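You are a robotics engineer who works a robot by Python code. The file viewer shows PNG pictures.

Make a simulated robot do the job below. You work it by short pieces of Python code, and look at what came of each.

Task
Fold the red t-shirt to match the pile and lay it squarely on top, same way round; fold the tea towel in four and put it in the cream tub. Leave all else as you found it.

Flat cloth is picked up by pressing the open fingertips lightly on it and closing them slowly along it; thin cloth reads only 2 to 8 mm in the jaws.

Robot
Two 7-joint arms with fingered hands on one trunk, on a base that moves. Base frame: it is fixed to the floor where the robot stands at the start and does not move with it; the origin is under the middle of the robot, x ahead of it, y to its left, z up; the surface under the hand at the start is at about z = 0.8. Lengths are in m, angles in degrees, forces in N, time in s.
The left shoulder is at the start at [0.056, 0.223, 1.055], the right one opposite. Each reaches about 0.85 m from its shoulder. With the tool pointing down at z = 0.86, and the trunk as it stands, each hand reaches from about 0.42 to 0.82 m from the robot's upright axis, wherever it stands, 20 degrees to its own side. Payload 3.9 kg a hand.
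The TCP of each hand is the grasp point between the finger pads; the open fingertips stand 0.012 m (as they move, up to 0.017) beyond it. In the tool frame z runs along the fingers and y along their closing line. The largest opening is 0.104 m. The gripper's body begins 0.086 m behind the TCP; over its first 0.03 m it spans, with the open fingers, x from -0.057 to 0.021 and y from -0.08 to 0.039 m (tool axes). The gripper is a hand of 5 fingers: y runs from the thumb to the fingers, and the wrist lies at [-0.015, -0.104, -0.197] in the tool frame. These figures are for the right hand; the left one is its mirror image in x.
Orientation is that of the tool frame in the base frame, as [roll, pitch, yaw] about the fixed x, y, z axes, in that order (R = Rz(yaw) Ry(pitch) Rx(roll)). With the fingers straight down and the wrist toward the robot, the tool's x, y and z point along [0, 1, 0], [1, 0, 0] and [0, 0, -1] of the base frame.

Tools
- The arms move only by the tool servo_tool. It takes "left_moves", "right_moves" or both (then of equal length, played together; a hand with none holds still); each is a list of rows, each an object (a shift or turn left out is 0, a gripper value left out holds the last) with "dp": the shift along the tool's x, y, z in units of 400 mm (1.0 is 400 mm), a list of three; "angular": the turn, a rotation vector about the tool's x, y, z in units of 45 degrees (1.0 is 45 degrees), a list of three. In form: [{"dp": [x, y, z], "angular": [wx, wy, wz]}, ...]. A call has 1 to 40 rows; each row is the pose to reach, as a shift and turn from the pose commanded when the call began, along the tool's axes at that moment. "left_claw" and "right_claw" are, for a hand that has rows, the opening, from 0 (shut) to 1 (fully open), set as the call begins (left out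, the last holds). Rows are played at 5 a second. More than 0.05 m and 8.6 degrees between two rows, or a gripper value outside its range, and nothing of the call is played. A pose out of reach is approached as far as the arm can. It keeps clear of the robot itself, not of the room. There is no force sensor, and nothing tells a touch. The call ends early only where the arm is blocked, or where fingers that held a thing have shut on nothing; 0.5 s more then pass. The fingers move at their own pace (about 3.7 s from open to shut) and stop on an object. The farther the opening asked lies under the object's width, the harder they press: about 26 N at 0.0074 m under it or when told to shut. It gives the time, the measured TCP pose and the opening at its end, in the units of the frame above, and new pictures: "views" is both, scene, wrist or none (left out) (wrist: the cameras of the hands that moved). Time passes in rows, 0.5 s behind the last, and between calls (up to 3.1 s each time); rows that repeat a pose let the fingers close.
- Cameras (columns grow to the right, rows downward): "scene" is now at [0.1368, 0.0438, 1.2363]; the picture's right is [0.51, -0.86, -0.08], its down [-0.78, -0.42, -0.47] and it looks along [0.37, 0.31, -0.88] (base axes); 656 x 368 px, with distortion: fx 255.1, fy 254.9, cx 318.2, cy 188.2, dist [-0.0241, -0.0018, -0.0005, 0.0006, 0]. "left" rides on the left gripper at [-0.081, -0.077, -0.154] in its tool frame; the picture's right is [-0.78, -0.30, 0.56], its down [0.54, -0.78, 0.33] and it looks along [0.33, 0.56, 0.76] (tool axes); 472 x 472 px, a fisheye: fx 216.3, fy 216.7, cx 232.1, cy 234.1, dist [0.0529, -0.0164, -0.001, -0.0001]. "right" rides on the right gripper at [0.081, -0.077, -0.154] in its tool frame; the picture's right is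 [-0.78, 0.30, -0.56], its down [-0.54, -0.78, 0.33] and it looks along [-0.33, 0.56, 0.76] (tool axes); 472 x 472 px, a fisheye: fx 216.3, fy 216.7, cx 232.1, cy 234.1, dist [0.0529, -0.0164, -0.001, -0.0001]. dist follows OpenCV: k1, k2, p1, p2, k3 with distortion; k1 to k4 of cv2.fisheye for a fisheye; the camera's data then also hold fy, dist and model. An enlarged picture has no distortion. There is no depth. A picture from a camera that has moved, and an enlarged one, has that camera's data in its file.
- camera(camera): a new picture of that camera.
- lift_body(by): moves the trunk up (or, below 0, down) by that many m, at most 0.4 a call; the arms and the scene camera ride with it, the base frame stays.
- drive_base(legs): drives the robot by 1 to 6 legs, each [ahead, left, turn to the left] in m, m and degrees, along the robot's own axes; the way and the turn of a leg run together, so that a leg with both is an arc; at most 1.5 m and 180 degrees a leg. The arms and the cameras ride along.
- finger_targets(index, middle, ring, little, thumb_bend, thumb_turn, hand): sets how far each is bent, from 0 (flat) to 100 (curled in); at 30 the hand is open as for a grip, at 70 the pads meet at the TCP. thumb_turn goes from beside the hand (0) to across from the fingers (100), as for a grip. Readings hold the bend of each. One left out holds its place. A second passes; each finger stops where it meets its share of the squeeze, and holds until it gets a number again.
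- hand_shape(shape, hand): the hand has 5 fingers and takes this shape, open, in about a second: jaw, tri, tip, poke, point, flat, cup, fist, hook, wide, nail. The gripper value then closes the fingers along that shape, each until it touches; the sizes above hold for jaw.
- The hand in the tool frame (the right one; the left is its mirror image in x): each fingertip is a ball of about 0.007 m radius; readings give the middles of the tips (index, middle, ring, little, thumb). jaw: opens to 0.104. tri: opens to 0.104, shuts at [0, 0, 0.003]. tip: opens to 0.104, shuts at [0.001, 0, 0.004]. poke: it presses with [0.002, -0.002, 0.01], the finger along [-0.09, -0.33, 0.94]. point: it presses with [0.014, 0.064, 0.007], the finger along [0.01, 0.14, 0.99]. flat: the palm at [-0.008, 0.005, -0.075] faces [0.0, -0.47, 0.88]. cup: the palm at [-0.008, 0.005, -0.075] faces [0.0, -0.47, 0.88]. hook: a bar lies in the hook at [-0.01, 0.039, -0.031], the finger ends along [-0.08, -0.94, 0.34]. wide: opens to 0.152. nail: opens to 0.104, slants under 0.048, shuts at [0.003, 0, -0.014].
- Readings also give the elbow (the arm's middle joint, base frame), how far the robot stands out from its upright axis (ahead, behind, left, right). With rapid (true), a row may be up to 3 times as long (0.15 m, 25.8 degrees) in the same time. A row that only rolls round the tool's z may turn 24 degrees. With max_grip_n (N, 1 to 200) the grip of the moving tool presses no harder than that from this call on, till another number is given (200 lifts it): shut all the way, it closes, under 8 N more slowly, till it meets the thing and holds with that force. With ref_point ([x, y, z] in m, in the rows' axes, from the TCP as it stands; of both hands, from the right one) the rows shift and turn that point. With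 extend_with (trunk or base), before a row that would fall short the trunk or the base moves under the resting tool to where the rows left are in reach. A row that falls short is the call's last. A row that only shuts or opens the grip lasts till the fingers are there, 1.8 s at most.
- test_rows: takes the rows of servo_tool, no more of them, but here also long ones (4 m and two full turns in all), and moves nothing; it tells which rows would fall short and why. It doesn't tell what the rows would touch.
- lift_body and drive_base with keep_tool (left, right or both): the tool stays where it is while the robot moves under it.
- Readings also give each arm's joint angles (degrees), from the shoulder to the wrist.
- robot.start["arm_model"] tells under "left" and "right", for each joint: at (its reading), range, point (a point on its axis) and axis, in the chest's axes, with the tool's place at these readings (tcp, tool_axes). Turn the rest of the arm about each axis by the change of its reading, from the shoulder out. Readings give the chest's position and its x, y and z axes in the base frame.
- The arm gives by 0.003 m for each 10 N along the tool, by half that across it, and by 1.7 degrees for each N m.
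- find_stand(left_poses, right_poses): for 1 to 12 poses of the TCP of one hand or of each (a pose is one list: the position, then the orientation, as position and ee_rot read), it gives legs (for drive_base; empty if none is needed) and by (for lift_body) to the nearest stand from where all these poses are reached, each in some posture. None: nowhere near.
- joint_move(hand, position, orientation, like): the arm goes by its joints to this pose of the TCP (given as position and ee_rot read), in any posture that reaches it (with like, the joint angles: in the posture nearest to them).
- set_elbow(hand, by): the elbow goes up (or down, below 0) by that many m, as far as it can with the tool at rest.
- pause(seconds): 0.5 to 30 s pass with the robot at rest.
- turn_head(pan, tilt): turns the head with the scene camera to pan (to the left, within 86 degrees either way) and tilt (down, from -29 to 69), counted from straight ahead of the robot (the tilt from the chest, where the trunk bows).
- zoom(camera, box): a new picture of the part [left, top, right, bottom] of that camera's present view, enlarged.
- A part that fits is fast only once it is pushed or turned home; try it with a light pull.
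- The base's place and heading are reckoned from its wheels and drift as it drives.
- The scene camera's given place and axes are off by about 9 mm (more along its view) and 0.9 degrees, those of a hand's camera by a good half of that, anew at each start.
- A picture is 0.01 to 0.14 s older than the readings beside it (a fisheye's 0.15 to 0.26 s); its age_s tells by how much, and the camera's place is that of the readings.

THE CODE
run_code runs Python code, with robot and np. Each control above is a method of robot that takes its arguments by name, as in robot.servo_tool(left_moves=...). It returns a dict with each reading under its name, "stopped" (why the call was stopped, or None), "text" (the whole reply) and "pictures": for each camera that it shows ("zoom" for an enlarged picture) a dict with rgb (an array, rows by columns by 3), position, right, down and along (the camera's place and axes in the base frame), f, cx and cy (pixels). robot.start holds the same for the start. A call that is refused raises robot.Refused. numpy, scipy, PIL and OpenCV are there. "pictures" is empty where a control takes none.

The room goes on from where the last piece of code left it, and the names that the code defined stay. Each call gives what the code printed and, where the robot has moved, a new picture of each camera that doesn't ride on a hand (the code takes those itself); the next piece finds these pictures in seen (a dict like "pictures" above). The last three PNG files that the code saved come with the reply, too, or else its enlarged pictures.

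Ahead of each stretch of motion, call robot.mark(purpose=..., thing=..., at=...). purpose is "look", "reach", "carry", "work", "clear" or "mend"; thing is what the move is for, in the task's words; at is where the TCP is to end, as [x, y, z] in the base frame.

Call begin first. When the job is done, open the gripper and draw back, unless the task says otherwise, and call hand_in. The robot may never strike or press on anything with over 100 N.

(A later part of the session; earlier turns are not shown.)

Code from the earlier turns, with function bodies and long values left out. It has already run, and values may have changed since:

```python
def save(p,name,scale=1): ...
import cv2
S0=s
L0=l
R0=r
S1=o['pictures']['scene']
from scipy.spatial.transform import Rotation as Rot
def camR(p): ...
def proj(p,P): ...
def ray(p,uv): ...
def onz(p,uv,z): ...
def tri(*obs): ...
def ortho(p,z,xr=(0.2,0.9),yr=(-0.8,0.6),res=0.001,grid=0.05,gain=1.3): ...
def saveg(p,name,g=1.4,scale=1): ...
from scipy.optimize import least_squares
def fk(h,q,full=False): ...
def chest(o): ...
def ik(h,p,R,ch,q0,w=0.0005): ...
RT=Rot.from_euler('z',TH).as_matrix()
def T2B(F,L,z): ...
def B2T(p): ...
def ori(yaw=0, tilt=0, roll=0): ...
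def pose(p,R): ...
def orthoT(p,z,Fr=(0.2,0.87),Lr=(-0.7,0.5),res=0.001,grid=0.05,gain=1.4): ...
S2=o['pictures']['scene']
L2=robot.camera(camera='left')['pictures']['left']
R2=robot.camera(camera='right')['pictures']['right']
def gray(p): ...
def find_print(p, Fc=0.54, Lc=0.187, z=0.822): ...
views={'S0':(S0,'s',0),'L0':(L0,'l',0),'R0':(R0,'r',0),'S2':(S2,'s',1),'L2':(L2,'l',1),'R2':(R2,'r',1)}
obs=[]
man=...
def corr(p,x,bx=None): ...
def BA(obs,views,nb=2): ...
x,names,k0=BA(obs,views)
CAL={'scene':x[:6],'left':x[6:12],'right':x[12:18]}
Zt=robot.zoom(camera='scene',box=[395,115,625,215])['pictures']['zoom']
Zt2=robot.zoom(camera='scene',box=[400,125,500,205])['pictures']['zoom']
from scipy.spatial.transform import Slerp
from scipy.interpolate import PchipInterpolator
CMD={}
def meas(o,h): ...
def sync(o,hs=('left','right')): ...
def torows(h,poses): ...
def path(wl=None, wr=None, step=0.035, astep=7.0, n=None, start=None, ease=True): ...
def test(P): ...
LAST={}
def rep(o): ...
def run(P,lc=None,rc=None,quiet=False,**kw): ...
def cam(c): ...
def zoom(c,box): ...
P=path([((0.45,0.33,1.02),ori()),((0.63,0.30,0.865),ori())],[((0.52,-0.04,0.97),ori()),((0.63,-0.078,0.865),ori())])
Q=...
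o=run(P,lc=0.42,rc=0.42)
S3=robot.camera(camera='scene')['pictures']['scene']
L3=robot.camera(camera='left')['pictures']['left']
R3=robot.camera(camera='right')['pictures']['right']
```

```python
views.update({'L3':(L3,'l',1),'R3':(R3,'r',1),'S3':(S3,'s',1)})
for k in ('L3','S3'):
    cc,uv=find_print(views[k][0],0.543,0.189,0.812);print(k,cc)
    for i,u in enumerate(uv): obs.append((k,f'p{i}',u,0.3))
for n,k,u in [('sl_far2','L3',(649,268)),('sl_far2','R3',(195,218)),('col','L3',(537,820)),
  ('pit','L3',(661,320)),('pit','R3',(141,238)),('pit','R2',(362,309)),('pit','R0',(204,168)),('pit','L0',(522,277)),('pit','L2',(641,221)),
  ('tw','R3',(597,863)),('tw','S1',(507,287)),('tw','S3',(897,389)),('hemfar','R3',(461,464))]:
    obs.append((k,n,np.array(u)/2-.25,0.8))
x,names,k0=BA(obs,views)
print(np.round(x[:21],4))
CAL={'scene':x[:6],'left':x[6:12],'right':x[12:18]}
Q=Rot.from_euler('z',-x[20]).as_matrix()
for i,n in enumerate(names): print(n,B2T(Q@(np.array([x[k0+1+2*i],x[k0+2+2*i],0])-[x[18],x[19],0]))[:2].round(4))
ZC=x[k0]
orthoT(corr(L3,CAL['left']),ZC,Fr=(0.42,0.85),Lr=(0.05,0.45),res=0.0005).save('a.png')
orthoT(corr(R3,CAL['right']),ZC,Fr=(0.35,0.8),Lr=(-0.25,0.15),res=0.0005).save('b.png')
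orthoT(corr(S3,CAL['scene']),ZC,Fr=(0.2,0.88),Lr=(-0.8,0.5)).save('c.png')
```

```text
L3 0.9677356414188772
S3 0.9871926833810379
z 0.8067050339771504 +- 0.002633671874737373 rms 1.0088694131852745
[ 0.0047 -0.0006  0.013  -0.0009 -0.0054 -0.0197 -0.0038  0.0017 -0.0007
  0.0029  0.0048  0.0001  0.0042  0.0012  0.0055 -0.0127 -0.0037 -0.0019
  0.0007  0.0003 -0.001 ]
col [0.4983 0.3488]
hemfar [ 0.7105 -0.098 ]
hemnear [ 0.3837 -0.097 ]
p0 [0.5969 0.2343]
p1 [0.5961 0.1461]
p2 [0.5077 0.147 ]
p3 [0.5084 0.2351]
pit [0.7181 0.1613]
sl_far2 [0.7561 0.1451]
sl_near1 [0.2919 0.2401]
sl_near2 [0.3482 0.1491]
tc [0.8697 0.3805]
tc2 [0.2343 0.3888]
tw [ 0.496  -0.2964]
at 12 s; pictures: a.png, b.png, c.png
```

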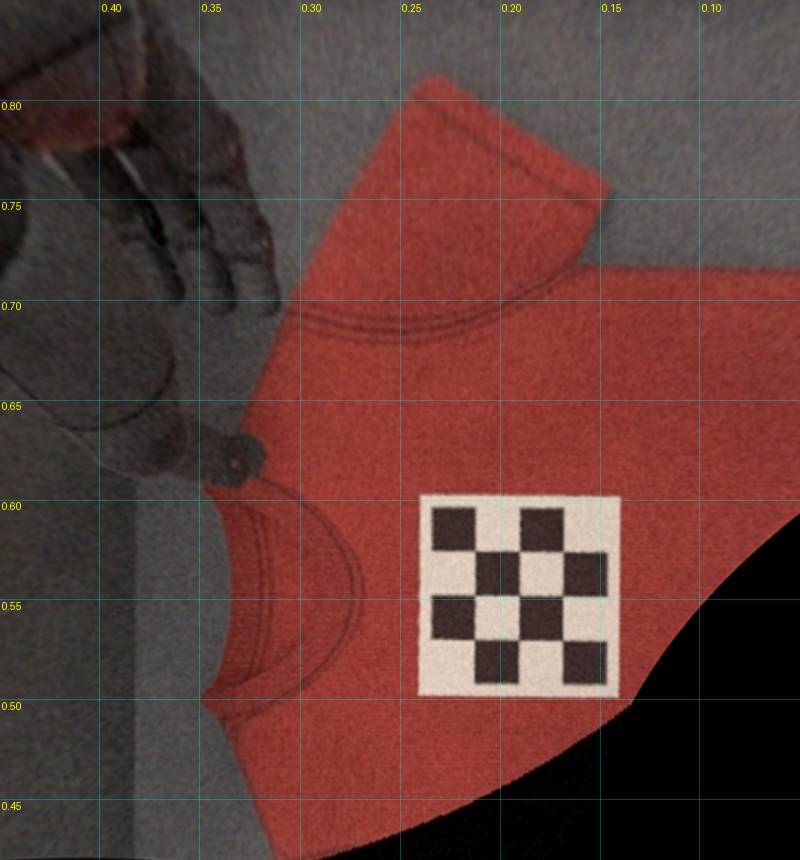

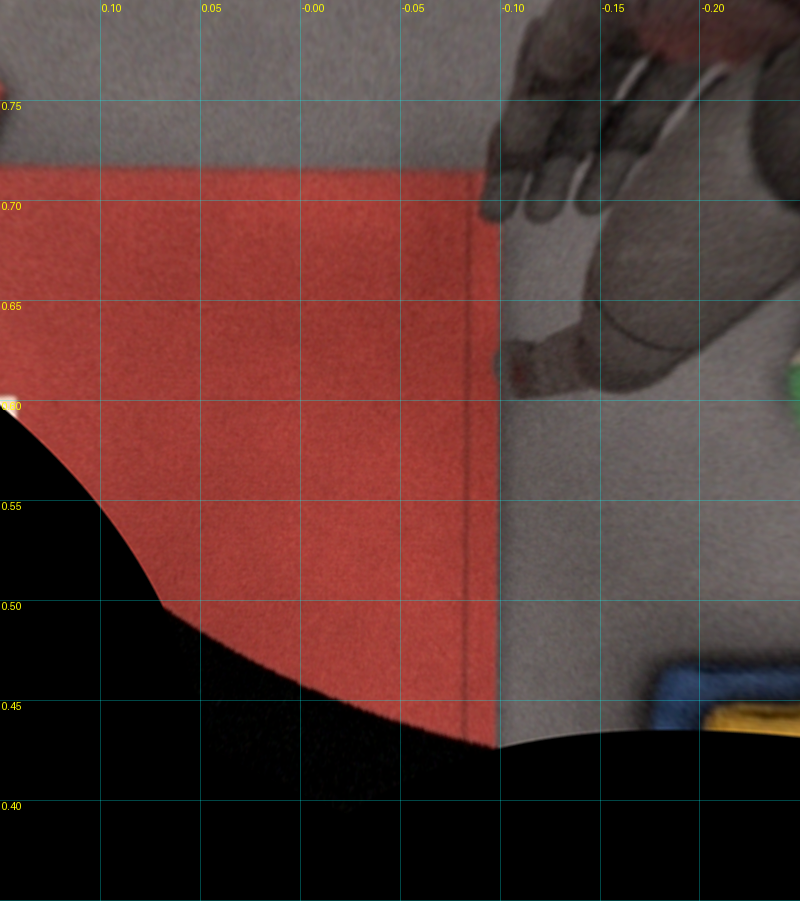

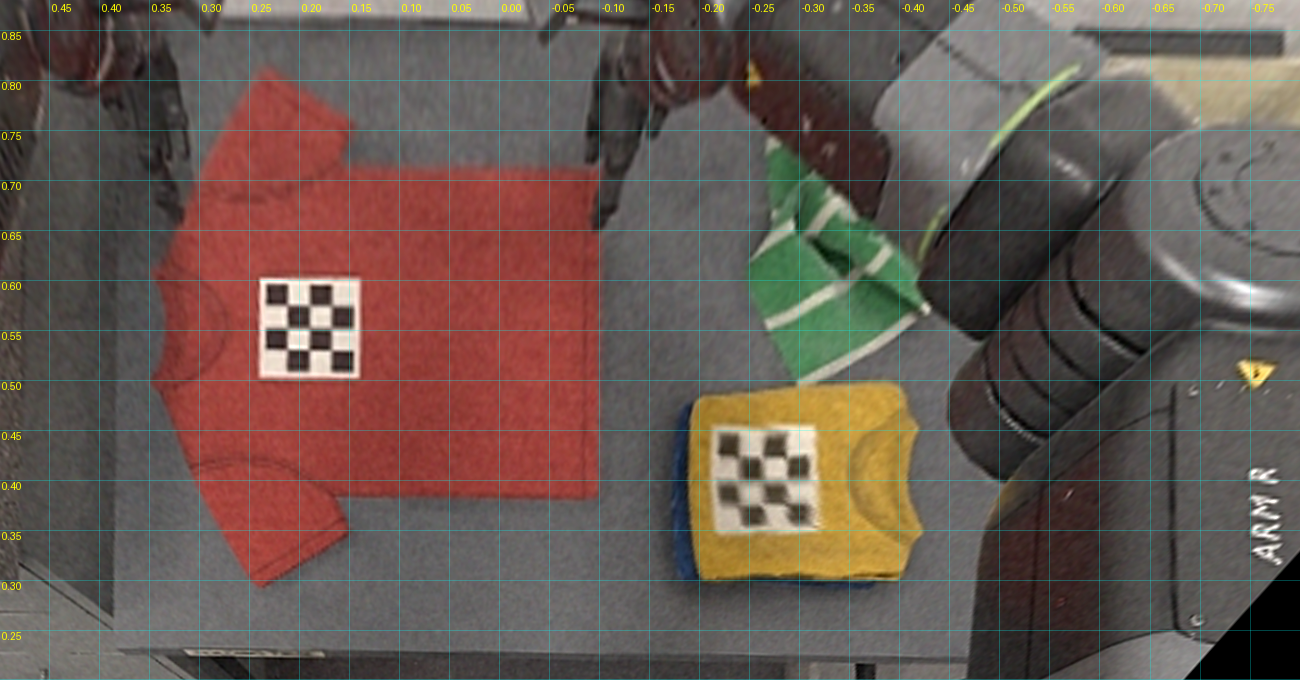

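```python
P=path([((0.638,0.307,0.835),ori()),((0.639,0.308,0.816),ori())],[((0.637,-0.078,0.835),ori()),((0.638,-0.078,0.816),ori())],step=0.012)
o=run(P)
print(o['left_fingertips'],o['right_fingertips'],o['left_bend'],o['right_bend'])
saveg(zoom('left',[160,180,330,350]),'a.png',1.7,1.6);saveg(zoom('right',[140,180,310,350]),'b.png',1.7,1.6)
```

```text
left T [0.6392 0.3083 0.8169] err mm [0.2 0.3 0.9] ang 0.3 w 0.0432 q [61.1, 15.6, -46.7, 40.8, 35.1, -51.7, 18.7] elbow [0.24 0.39 1.04]
right T [ 0.6383 -0.0799  0.817 ] err mm [ 0.3 -1.9  1. ] ang 0.3 w 0.0439 q [75.1, 16.0, -92.8, 41.1, -118.9, 41.6, -140.2] elbow [ 0.26 -0.21  1.1 ]
t 14.5 stopped None
[[-0.0058, 0.029, 0.0043], [0.0114, 0.0292, 0.004], [0.0269, 0.0288, -0.0005], [0.0427, 0.0312, -0.0114], [0.0008, -0.0297, 0.0035]] [[0.0064, 0.0286, 0.0035], [-0.0106, 0.0285, 0.0042], [-0.0262, 0.0287, -0.0001], [-0.0433, 0.0319, -0.0122], [0.0005, -0.0301, 0.0034]] [53.0, 53.0, 53.0, 53.0, 53.0, 100.0] [53.0, 53.0, 53.0, 53.0, 52.0, 100.0]
at 14 s; pictures: scene, a.png, b.png
```

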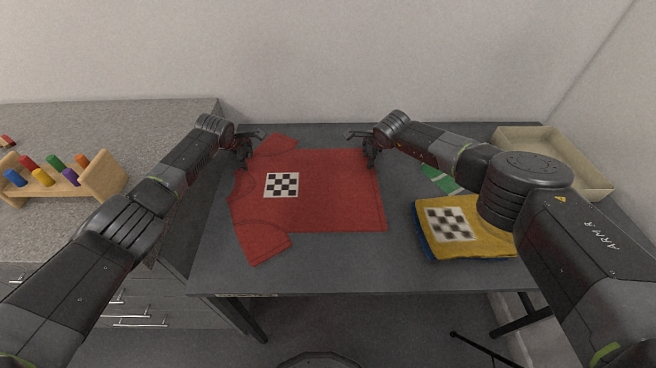

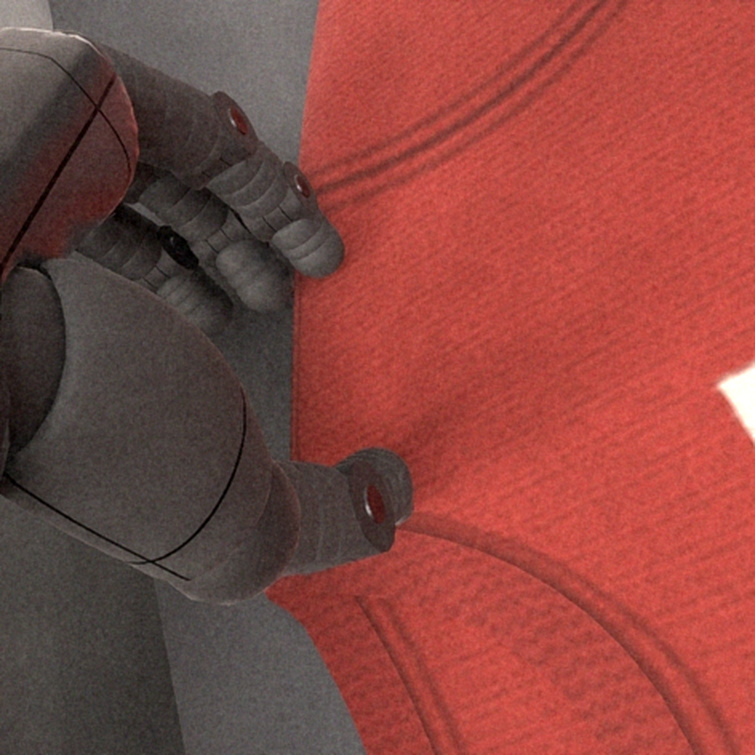

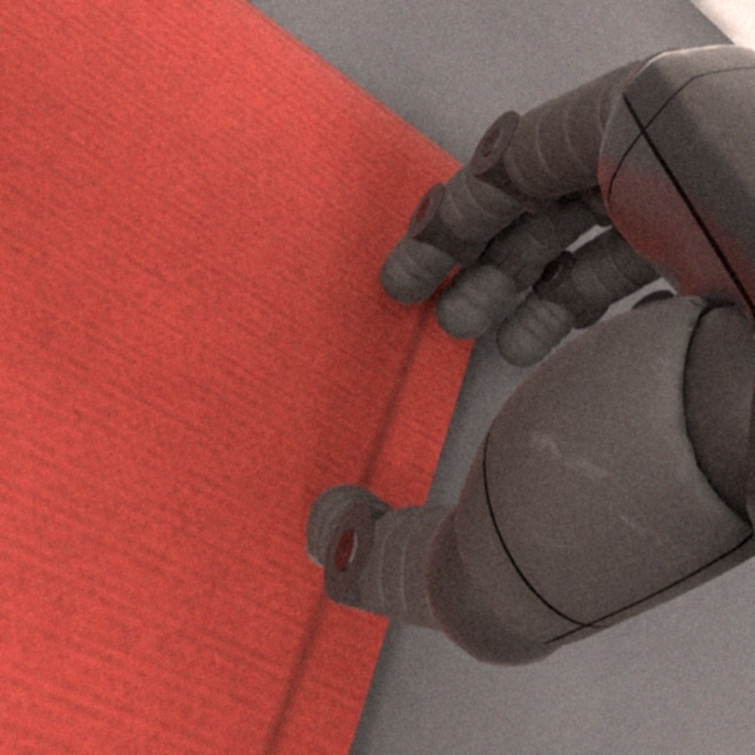

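```python
P=path([((0.639,0.305,0.813),ori())],[((0.638,-0.077,0.813),ori())],n=2,ease=False)
o=run(P)
print(o['left_fingertips'],o['right_fingertips'],o['left_bend'],o['right_bend'])
saveg(zoom('left',[160,180,330,350]),'a.png',1.7,1.6);saveg(zoom('right',[140,180,310,350]),'b.png',1.7,1.6)
```

```text
left T [0.6389 0.3054 0.8136] err mm [-0.1  0.4  0.6] ang 0.3 w 0.0432 q [60.9, 15.2, -46.8, 40.3, 34.8, -51.3, 19.0] elbow [0.24 0.38 1.04]
right T [ 0.6381 -0.0777  0.8147] err mm [ 0.1 -0.7  1.7] ang 0.2 w 0.0439 q [74.9, 15.6, -92.8, 40.5, -118.9, 41.3, -140.3] elbow [ 0.26 -0.2   1.1 ]
t 15.3 stopped None
[[-0.0058, 0.029, 0.0043], [0.0114, 0.0292, 0.004], [0.0269, 0.0288, -0.0005], [0.0427, 0.0312, -0.0114], [0.0008, -0.0297, 0.0035]] [[0.0064, 0.0286, 0.0035], [-0.0106, 0.0285, 0.0042], [-0.0262, 0.0287, -0.0001], [-0.0433, 0.0319, -0.0122], [0.0005, -0.0301, 0.0034]] [53.0, 53.0, 53.0, 53.0, 53.0, 100.0] [53.0, 53.0, 53.0, 53.0, 52.0, 100.0]
at 15 s; pictures: scene, a.png, b.png
```

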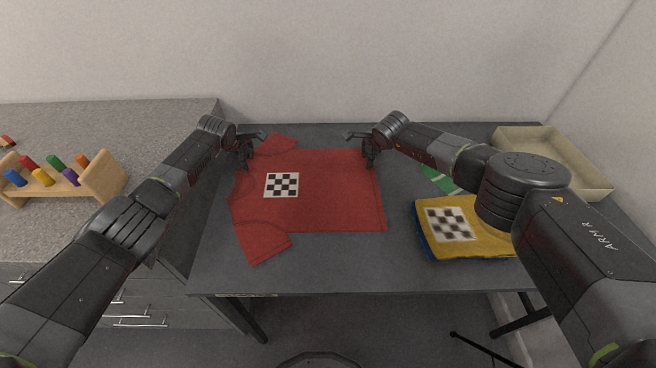

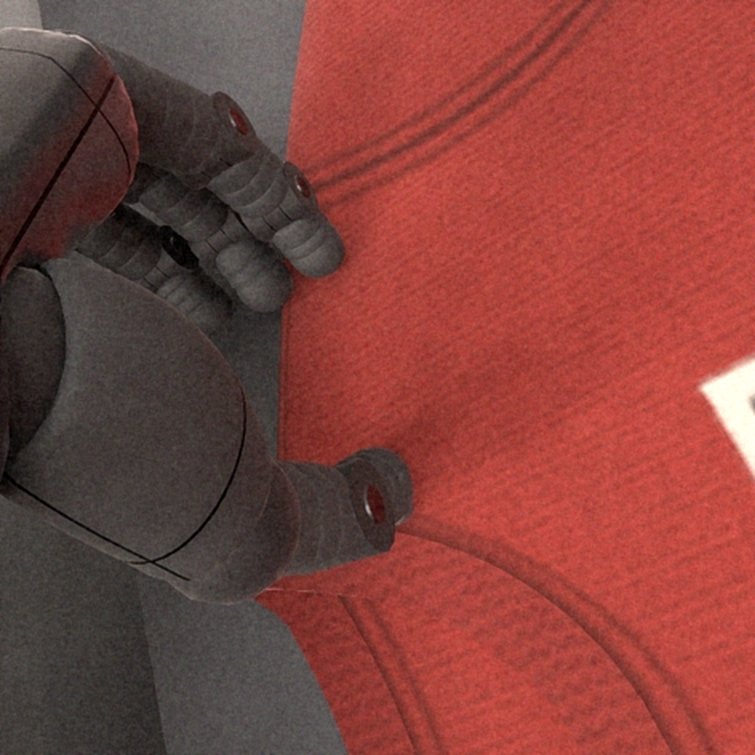

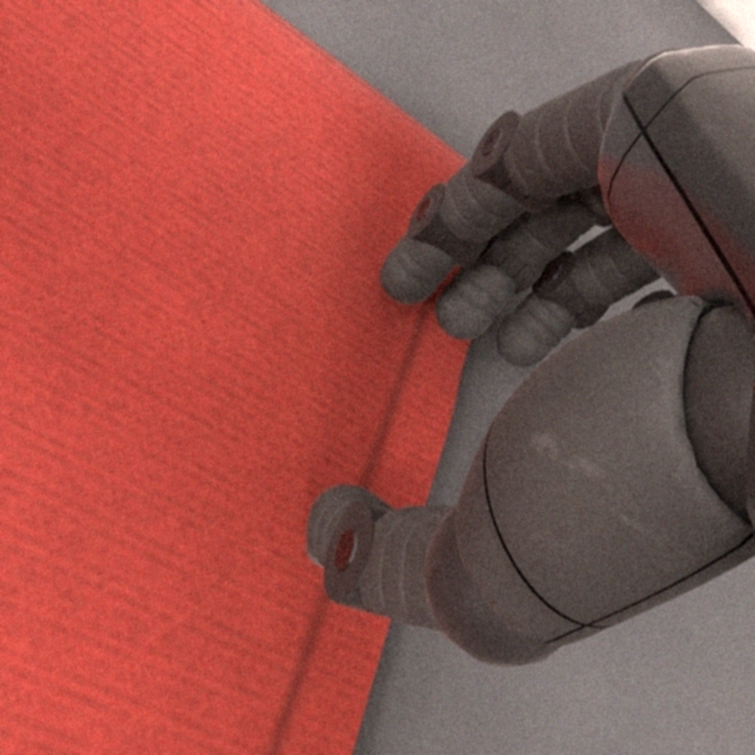

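```python
def hold(n,**tg):
    # go to the given T-positions within two rows and stay
    out={}
    for h,p in tg.items():
        q=CMD[h][0] if p is None else T2B(*p)
        out[h]=[((CMD[h][0]+q)/2,CMD[h][1])]+[(q,CMD[h][1])]*(n-1)
    return out
o=run(hold(9,left=(0.639,0.305,0.8115),right=(0.638,-0.077,0.8125)),lc=0,rc=0)
print(o['left_fingertips'],o['right_fingertips'],o['left_bend'],o['right_bend'])
saveg(zoom('left',[160,180,330,350]),'a.png',1.7,1.6);saveg(zoom('right',[140,180,310,350]),'b.png',1.7,1.6)
saveg(zoom('scene',[200,110,420,275]),'c.png',1.4,2)
```

```text
left T [0.6393 0.3057 0.8136] err mm [0.3 0.7 2.1] ang 0.2 w 0.0 q [61.1, 14.9, -46.8, 39.6, 34.9, -51.1, 18.6] elbow [0.24 0.38 1.04]
right T [ 0.6379 -0.0777  0.8152] err mm [-0.1 -0.7  2.7] ang 0.2 w 0.0 q [74.9, 15.5, -92.8, 40.4, -118.7, 41.3, -140.4] elbow [ 0.26 -0.2   1.1 ]
t 19.3 stopped None
[[-0.0059, 0.0019, 0.0039], [0.0103, 0.003, 0.0054], [0.0266, 0.0, 0.0018], [0.0416, 0.0018, -0.0119], [-0.0002, -0.0123, 0.0039]] [[0.0072, 0.0036, 0.0048], [-0.0113, 0.0028, 0.0042], [-0.0271, 0.0001, 0.0014], [-0.043, 0.0006, -0.0118], [0.0005, -0.0111, 0.0039]] [70.0, 70.0, 72.0, 72.0, 69.0, 100.0] [69.0, 71.0, 71.0, 72.0, 70.0, 100.0]
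at 19 s; pictures: scene, a.png, b.png, c.png
```

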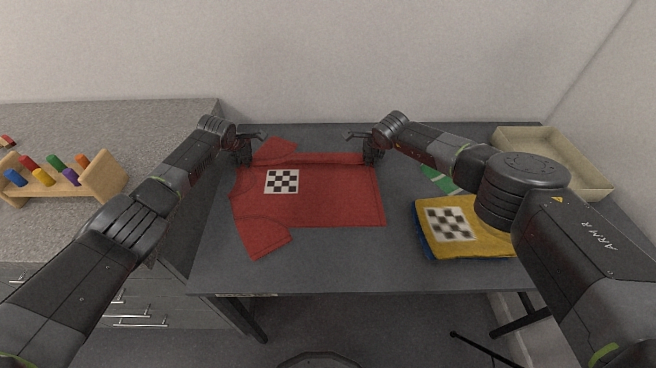

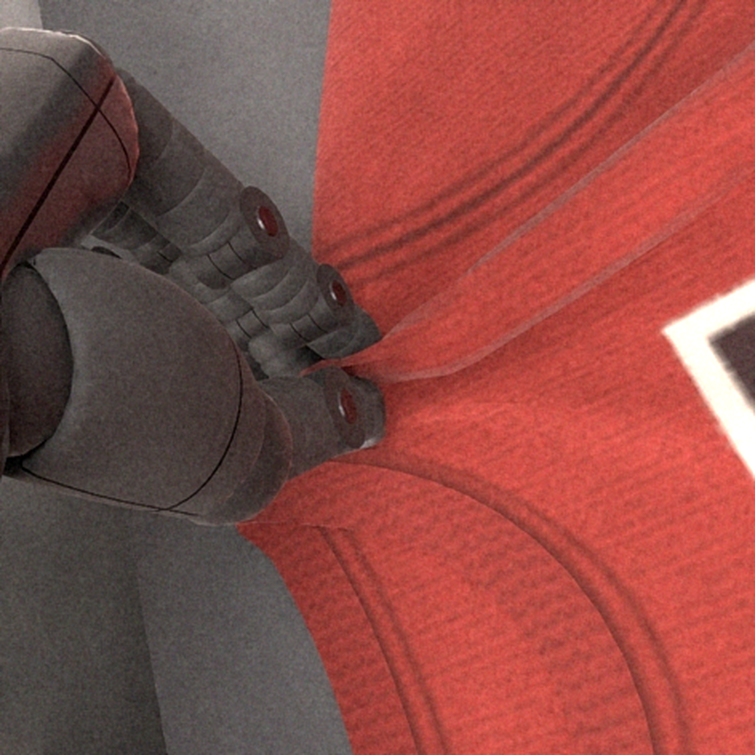

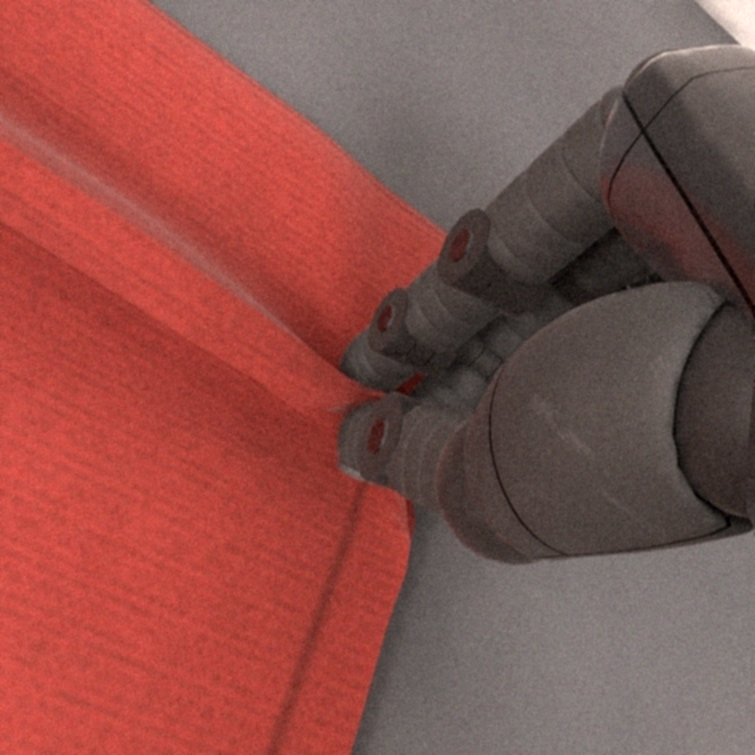

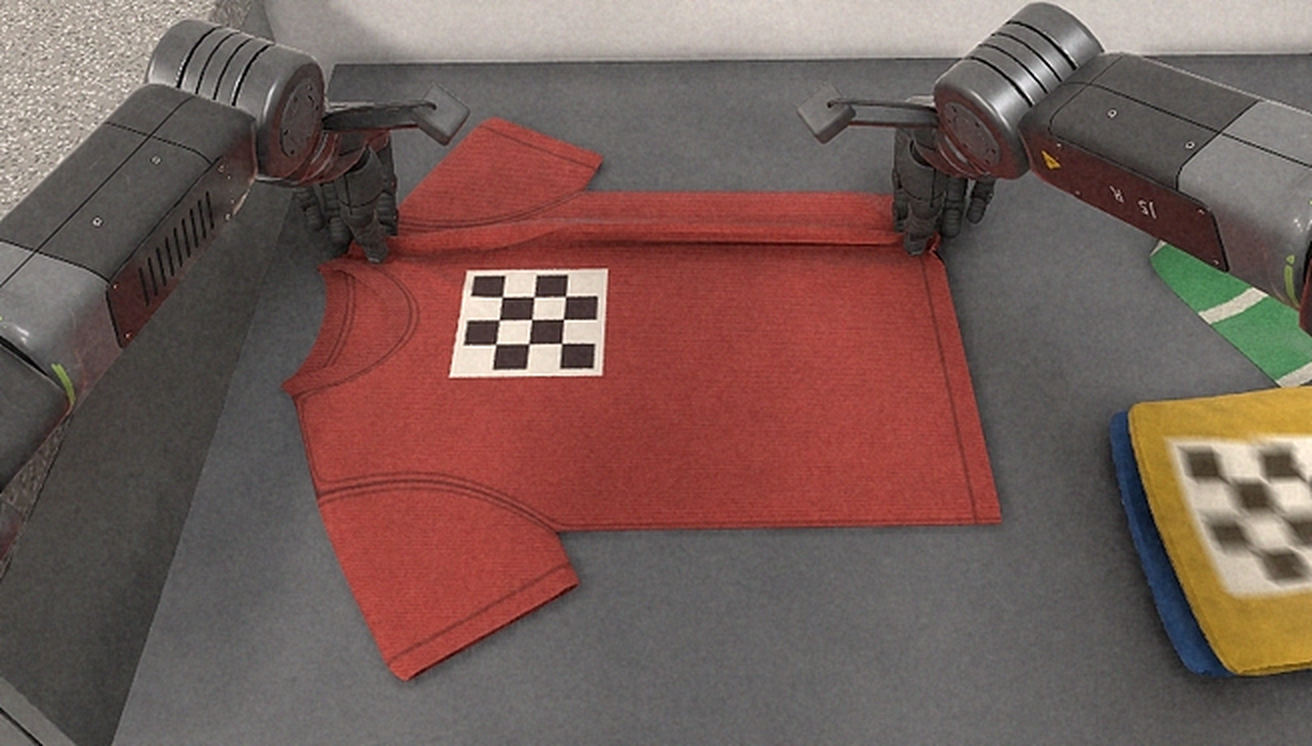

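```python
robot.mark(purpose="work",thing="red t-shirt: turn over and fold first side",at=list(T2B(0.345,0.305,0.825)))
P=path([((0.64,0.306,0.85),ori()),((0.64,0.306,0.92),ori(0,6))],[((0.64,-0.079,0.85),ori()),((0.64,-0.079,0.92),ori(0,6))],step=0.022)
o=run(P)
saveg(cam('left'),'a.png',1.5,1.6);saveg(cam('right'),'b.png',1.5,1.6)
saveg(zoom('scene',[200,90,420,275]),'c.png',1.4,2)
```

```text
left T [0.6399 0.3063 0.9206] err mm [-0.1  0.3  0.6] ang 0.3 w 0.0 q [62.4, 22.0, -44.3, 60.4, 31.9, -62.8, 25.2] elbow [0.23 0.42 1.06]
right T [ 0.6396 -0.0801  0.9218] err mm [-0.4 -1.1  1.8] ang 0.3 w 0.0 q [84.2, 24.7, -93.0, 60.0, -124.7, 49.2, -130.0] elbow [ 0.26 -0.25  1.16]
t 21.4 stopped None
at 22 s; pictures: scene, a.png, b.png, c.png
```

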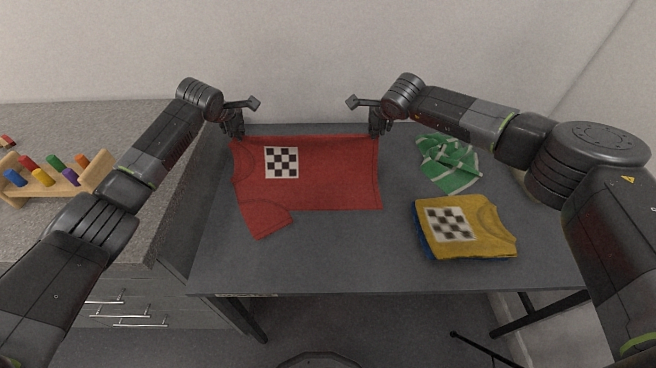

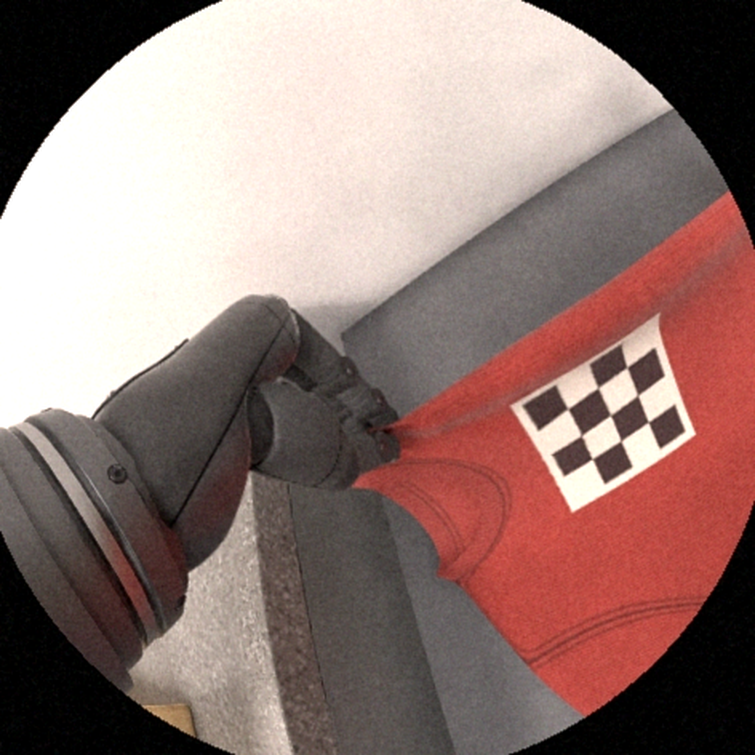

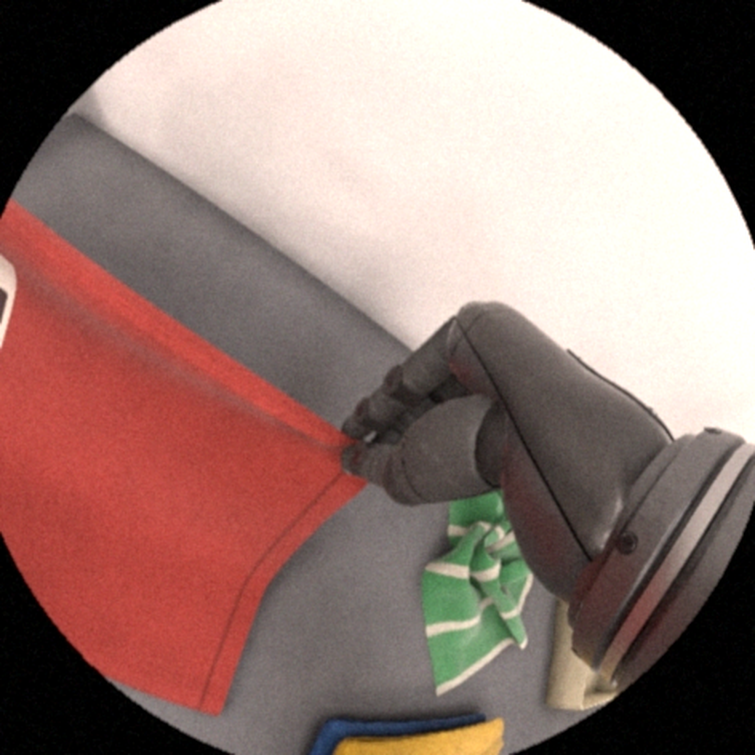

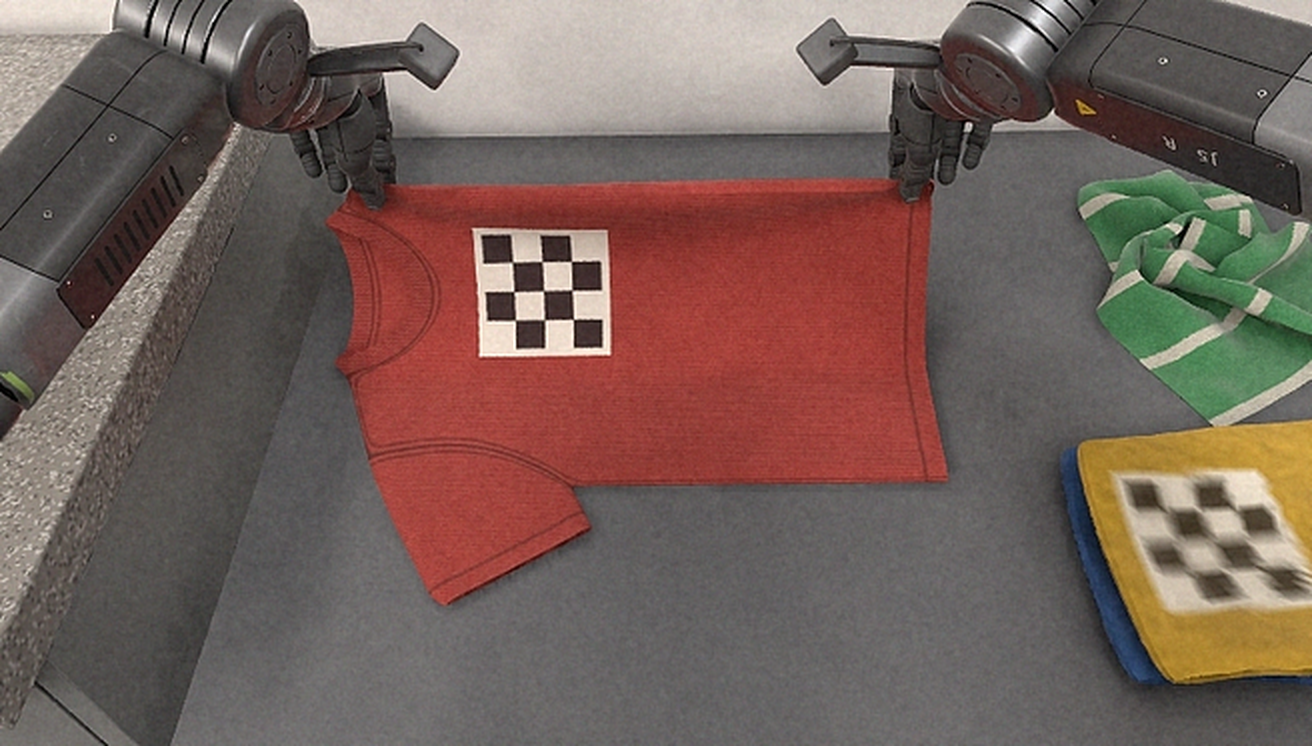

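```python
def both(wps,Ll=0.306,Lr=-0.079):
    return [((F,Ll,z),ori(0,t)) for F,z,t in wps],[((F,Lr,z),ori(0,t)) for F,z,t in wps]
P=path(*both([(0.655,1.07,12),(0.69,1.18,18)]),step=0.028)
print(test(P))
o=run(P)
saveg(cam('left'),'a.png',1.3,1.6);saveg(cam('right'),'b.png',1.3,1.6)
saveg(zoom('scene',[170,0,450,220]),'c.png',1.3,2)
```

```text
every row is in reach
left fingertips at the last pose, as now bent (base frame): [[0.635, 0.41, 1.178], [0.632, 0.426, 1.177], [0.626, 0.442, 1.18], [0.621, 0.456, 1.193], [0.62, 0.413, 1.174]]
right fingertips at the last pose, as now bent (base frame): [[0.697, 0.042, 1.179], [0.698, 0.023, 1.178], [0.698, 0.008, 1.18], [0.697, -0.008, 1.193], [0.685, 0.033, 1.174]]
left T [0.6899 0.3056 1.1807] err mm [-0.1 -0.4  0.7] ang 0.2 w 0.0 q [88.2, 17.1, -41.6, 49.6, 34.9, -69.2, 18.4] elbow [0.27 0.4  1.19]
right T [ 0.6894 -0.0803  1.1812] err mm [-0.6 -1.3  1.2] ang 0.3 w 0.0 q [104.1, 19.6, -85.8, 49.0, -116.2, 56.9, -144.1] elbow [ 0.26 -0.22  1.26]
t 24.8 stopped None
at 26 s; pictures: scene, a.png, b.png, c.png
```

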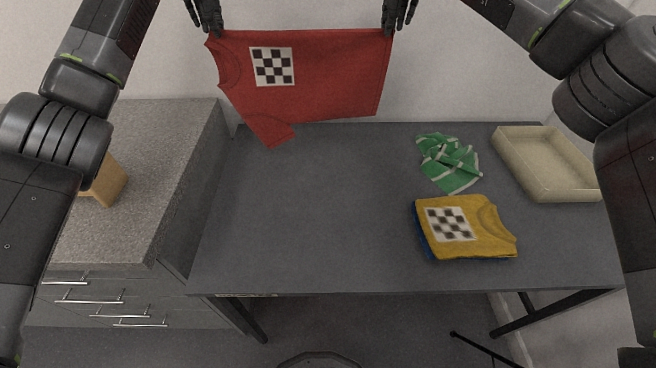

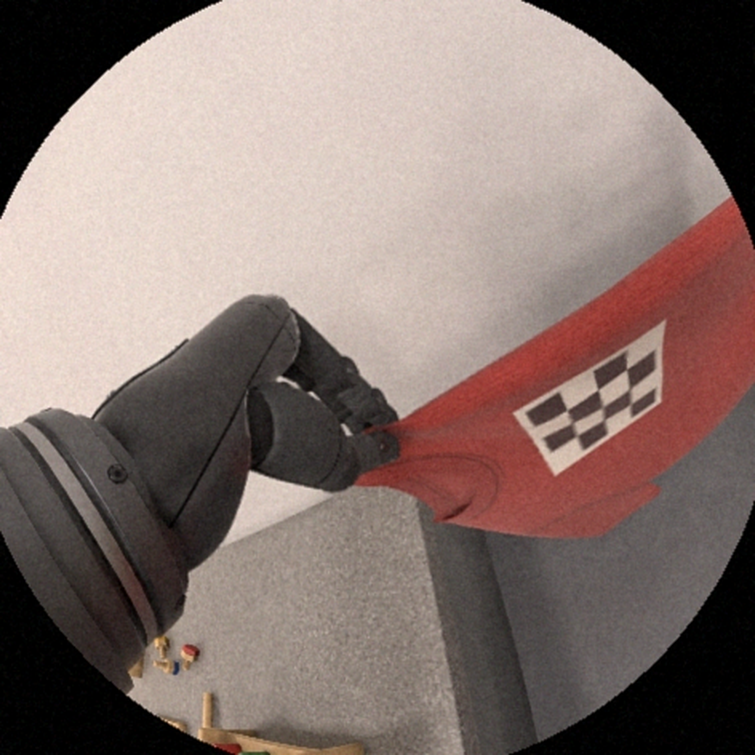

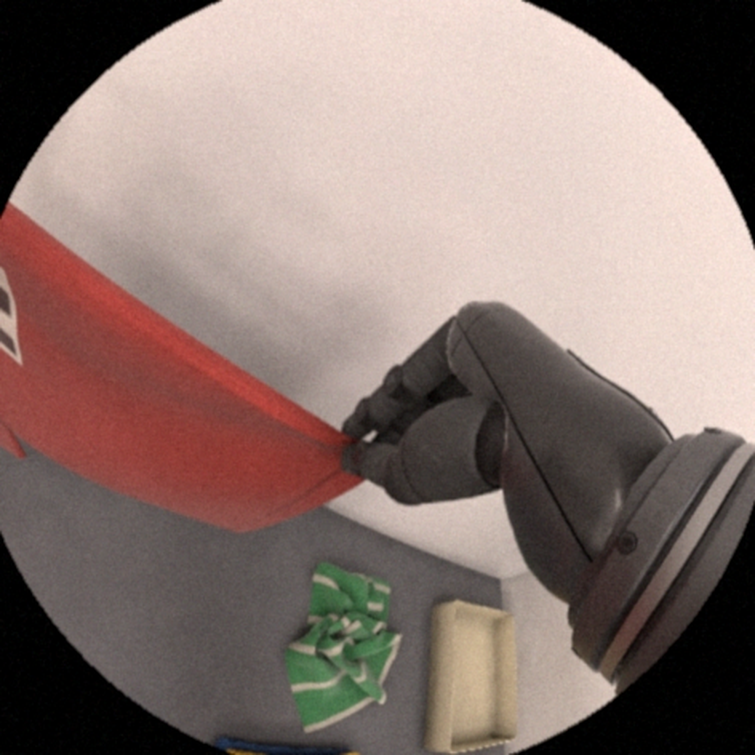

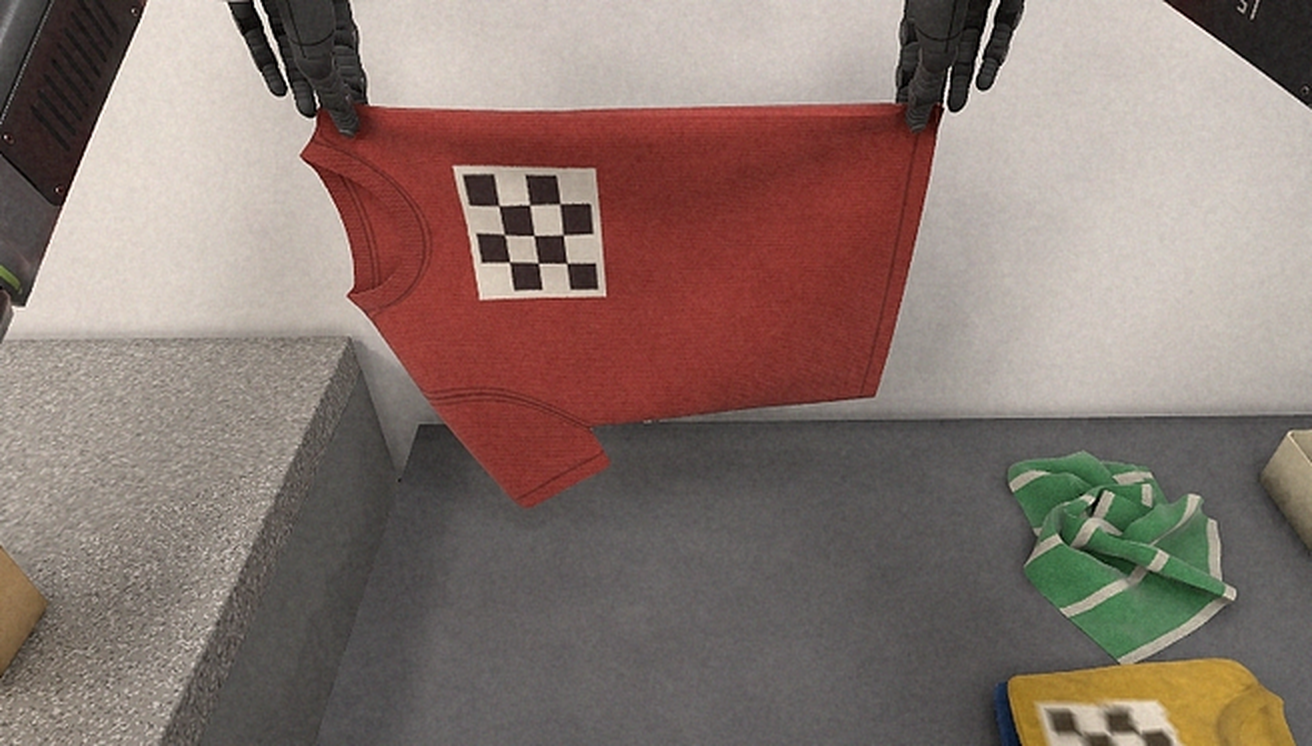

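```python
P=path(*both([(0.645,1.15,16),(0.52,1.02,8),(0.40,0.895,0),(0.345,0.832,0)]),step=0.024)
print(len(P['left']),test(P))
o=run(P)
saveg(cam('left'),'a.png',1.3,1.6);saveg(cam('right'),'b.png',1.3,1.6)
saveg(zoom('scene',[170,110,450,300]),'c.png',1.3,2)
```

```text
25 every row is in reach
left fingertips at the last pose, as now bent (base frame): [[0.294, 0.353, 0.829], [0.292, 0.369, 0.828], [0.285, 0.385, 0.832], [0.285, 0.4, 0.845], [0.279, 0.357, 0.829]]
right fingertips at the last pose, as now bent (base frame): [[0.356, -0.014, 0.828], [0.357, -0.033, 0.829], [0.358, -0.048, 0.831], [0.361, -0.064, 0.844], [0.343, -0.023, 0.828]]
left T [0.3451 0.3056 0.8331] err mm [ 0.1 -0.4  1.1] ang 0.2 w 0.0 q [24.9, 50.9, -45.3, 124.6, 22.0, -76.9, 56.4] elbow [0.05 0.56 1.  ]
right T [ 0.3448 -0.0795  0.833 ] err mm [-0.2 -0.5  1. ] ang 0.2 w 0.0 q [72.5, 50.6, -102.7, 124.1, -154.6, 71.3, -89.9] elbow [ 0.16 -0.37  1.12]
t 32.4 stopped None
at 33 s; pictures: scene, a.png, b.png, c.png
```

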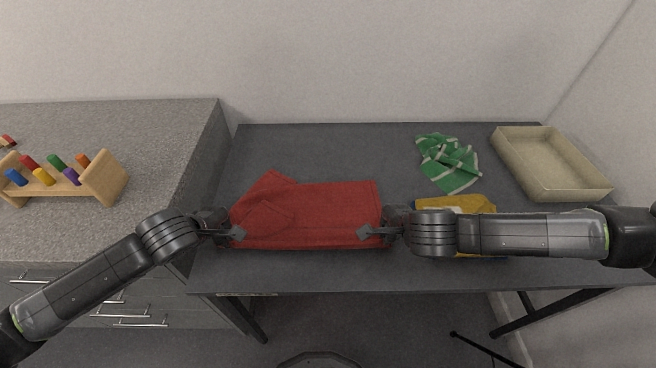

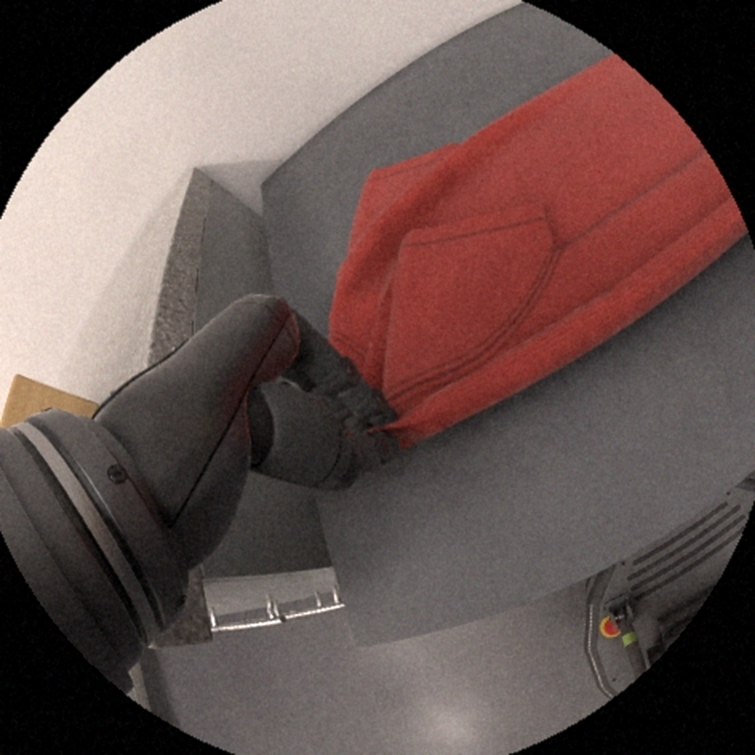

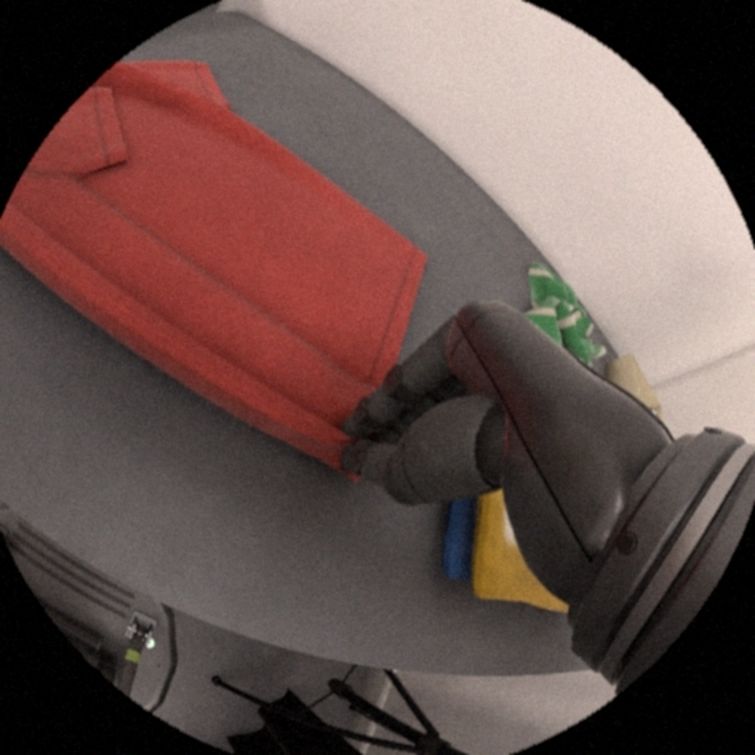

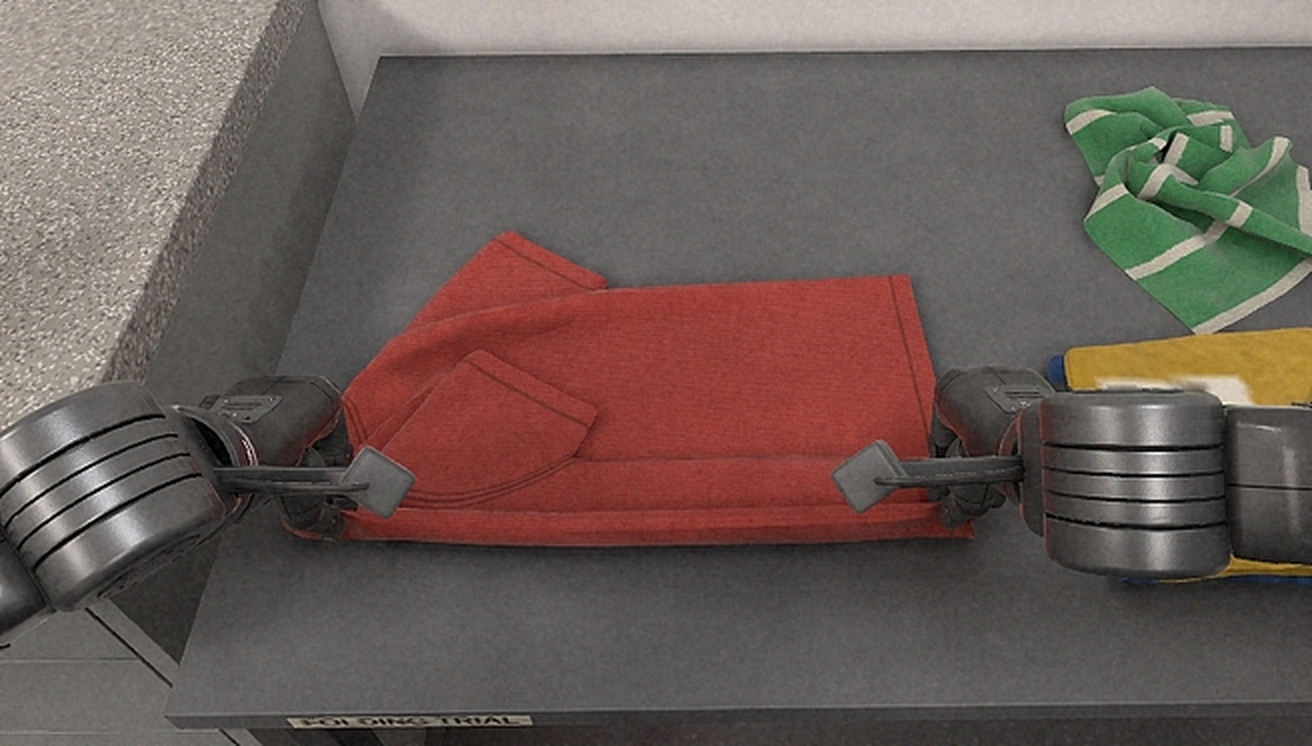

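```python
P=path(*both([(0.322,0.826,0)]),n=3,ease=False)
print(test(P))
o=run(P)
S4=cam('scene')
orthoT(zoom('scene',[170,110,450,300]),0.81,Fr=(0.25,0.75),Lr=(-0.2,0.42),res=0.0005).save('a.png')
robot.mark(purpose="clear",thing="red t-shirt",at=list(T2B(0.34,0.306,0.90)))
o=run(hold(4,left=None,right=None),lc=0.25,rc=0.25,quiet=True)
P=path(*both([(0.325,0.87,0),(0.36,0.92,0)]),step=0.025)
o=run(P,lc=0.35,rc=0.35)
saveg(cam('left'),'b.png',1.3,1.6)
saveg(zoom('scene',[170,110,450,300]),'c.png',1.3,2)
```

```text
every row is in reach
left fingertips at the last pose, as now bent (base frame): [[0.271, 0.349, 0.823], [0.268, 0.365, 0.822], [0.263, 0.381, 0.826], [0.262, 0.396, 0.839], [0.255, 0.353, 0.823]]
right fingertips at the last pose, as now bent (base frame): [[0.333, -0.018, 0.821], [0.335, -0.037, 0.822], [0.335, -0.052, 0.825], [0.339, -0.068, 0.838], [0.321, -0.027, 0.822]]
left T [0.322  0.3061 0.8275] err mm [0.  0.1 1.5] ang 0.1 w 0.0 q [22.1, 53.3, -46.6, 128.1, 19.6, -76.2, 59.6] elbow [0.04 0.57 1.01]
right T [ 0.3216 -0.0793  0.8268] err mm [-0.4 -0.3  0.8] ang 0.2 w 0.0 q [70.4, 51.5, -103.7, 127.5, -158.1, 73.3, -87.5] elbow [ 0.16 -0.38  1.11]
t 33.6 stopped None
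left T [0.3601 0.3064 0.9209] err mm [0.1 0.4 0.9] ang 0.2 w 0.0349 q [36.2, 50.8, -40.7, 128.6, 34.2, -88.7, 53.8] elbow [0.09 0.56 1.02]
right T [ 0.3604 -0.0797  0.9205] err mm [ 0.4 -0.7  0.5] ang 0.1 w 0.0374 q [83.2, 52.5, -97.0, 128.0, -139.4, 76.1, -96.1] elbow [ 0.17 -0.38  1.16]
t 37.0 stopped None
at 37 s; pictures: scene, a.png, b.png, c.png
```

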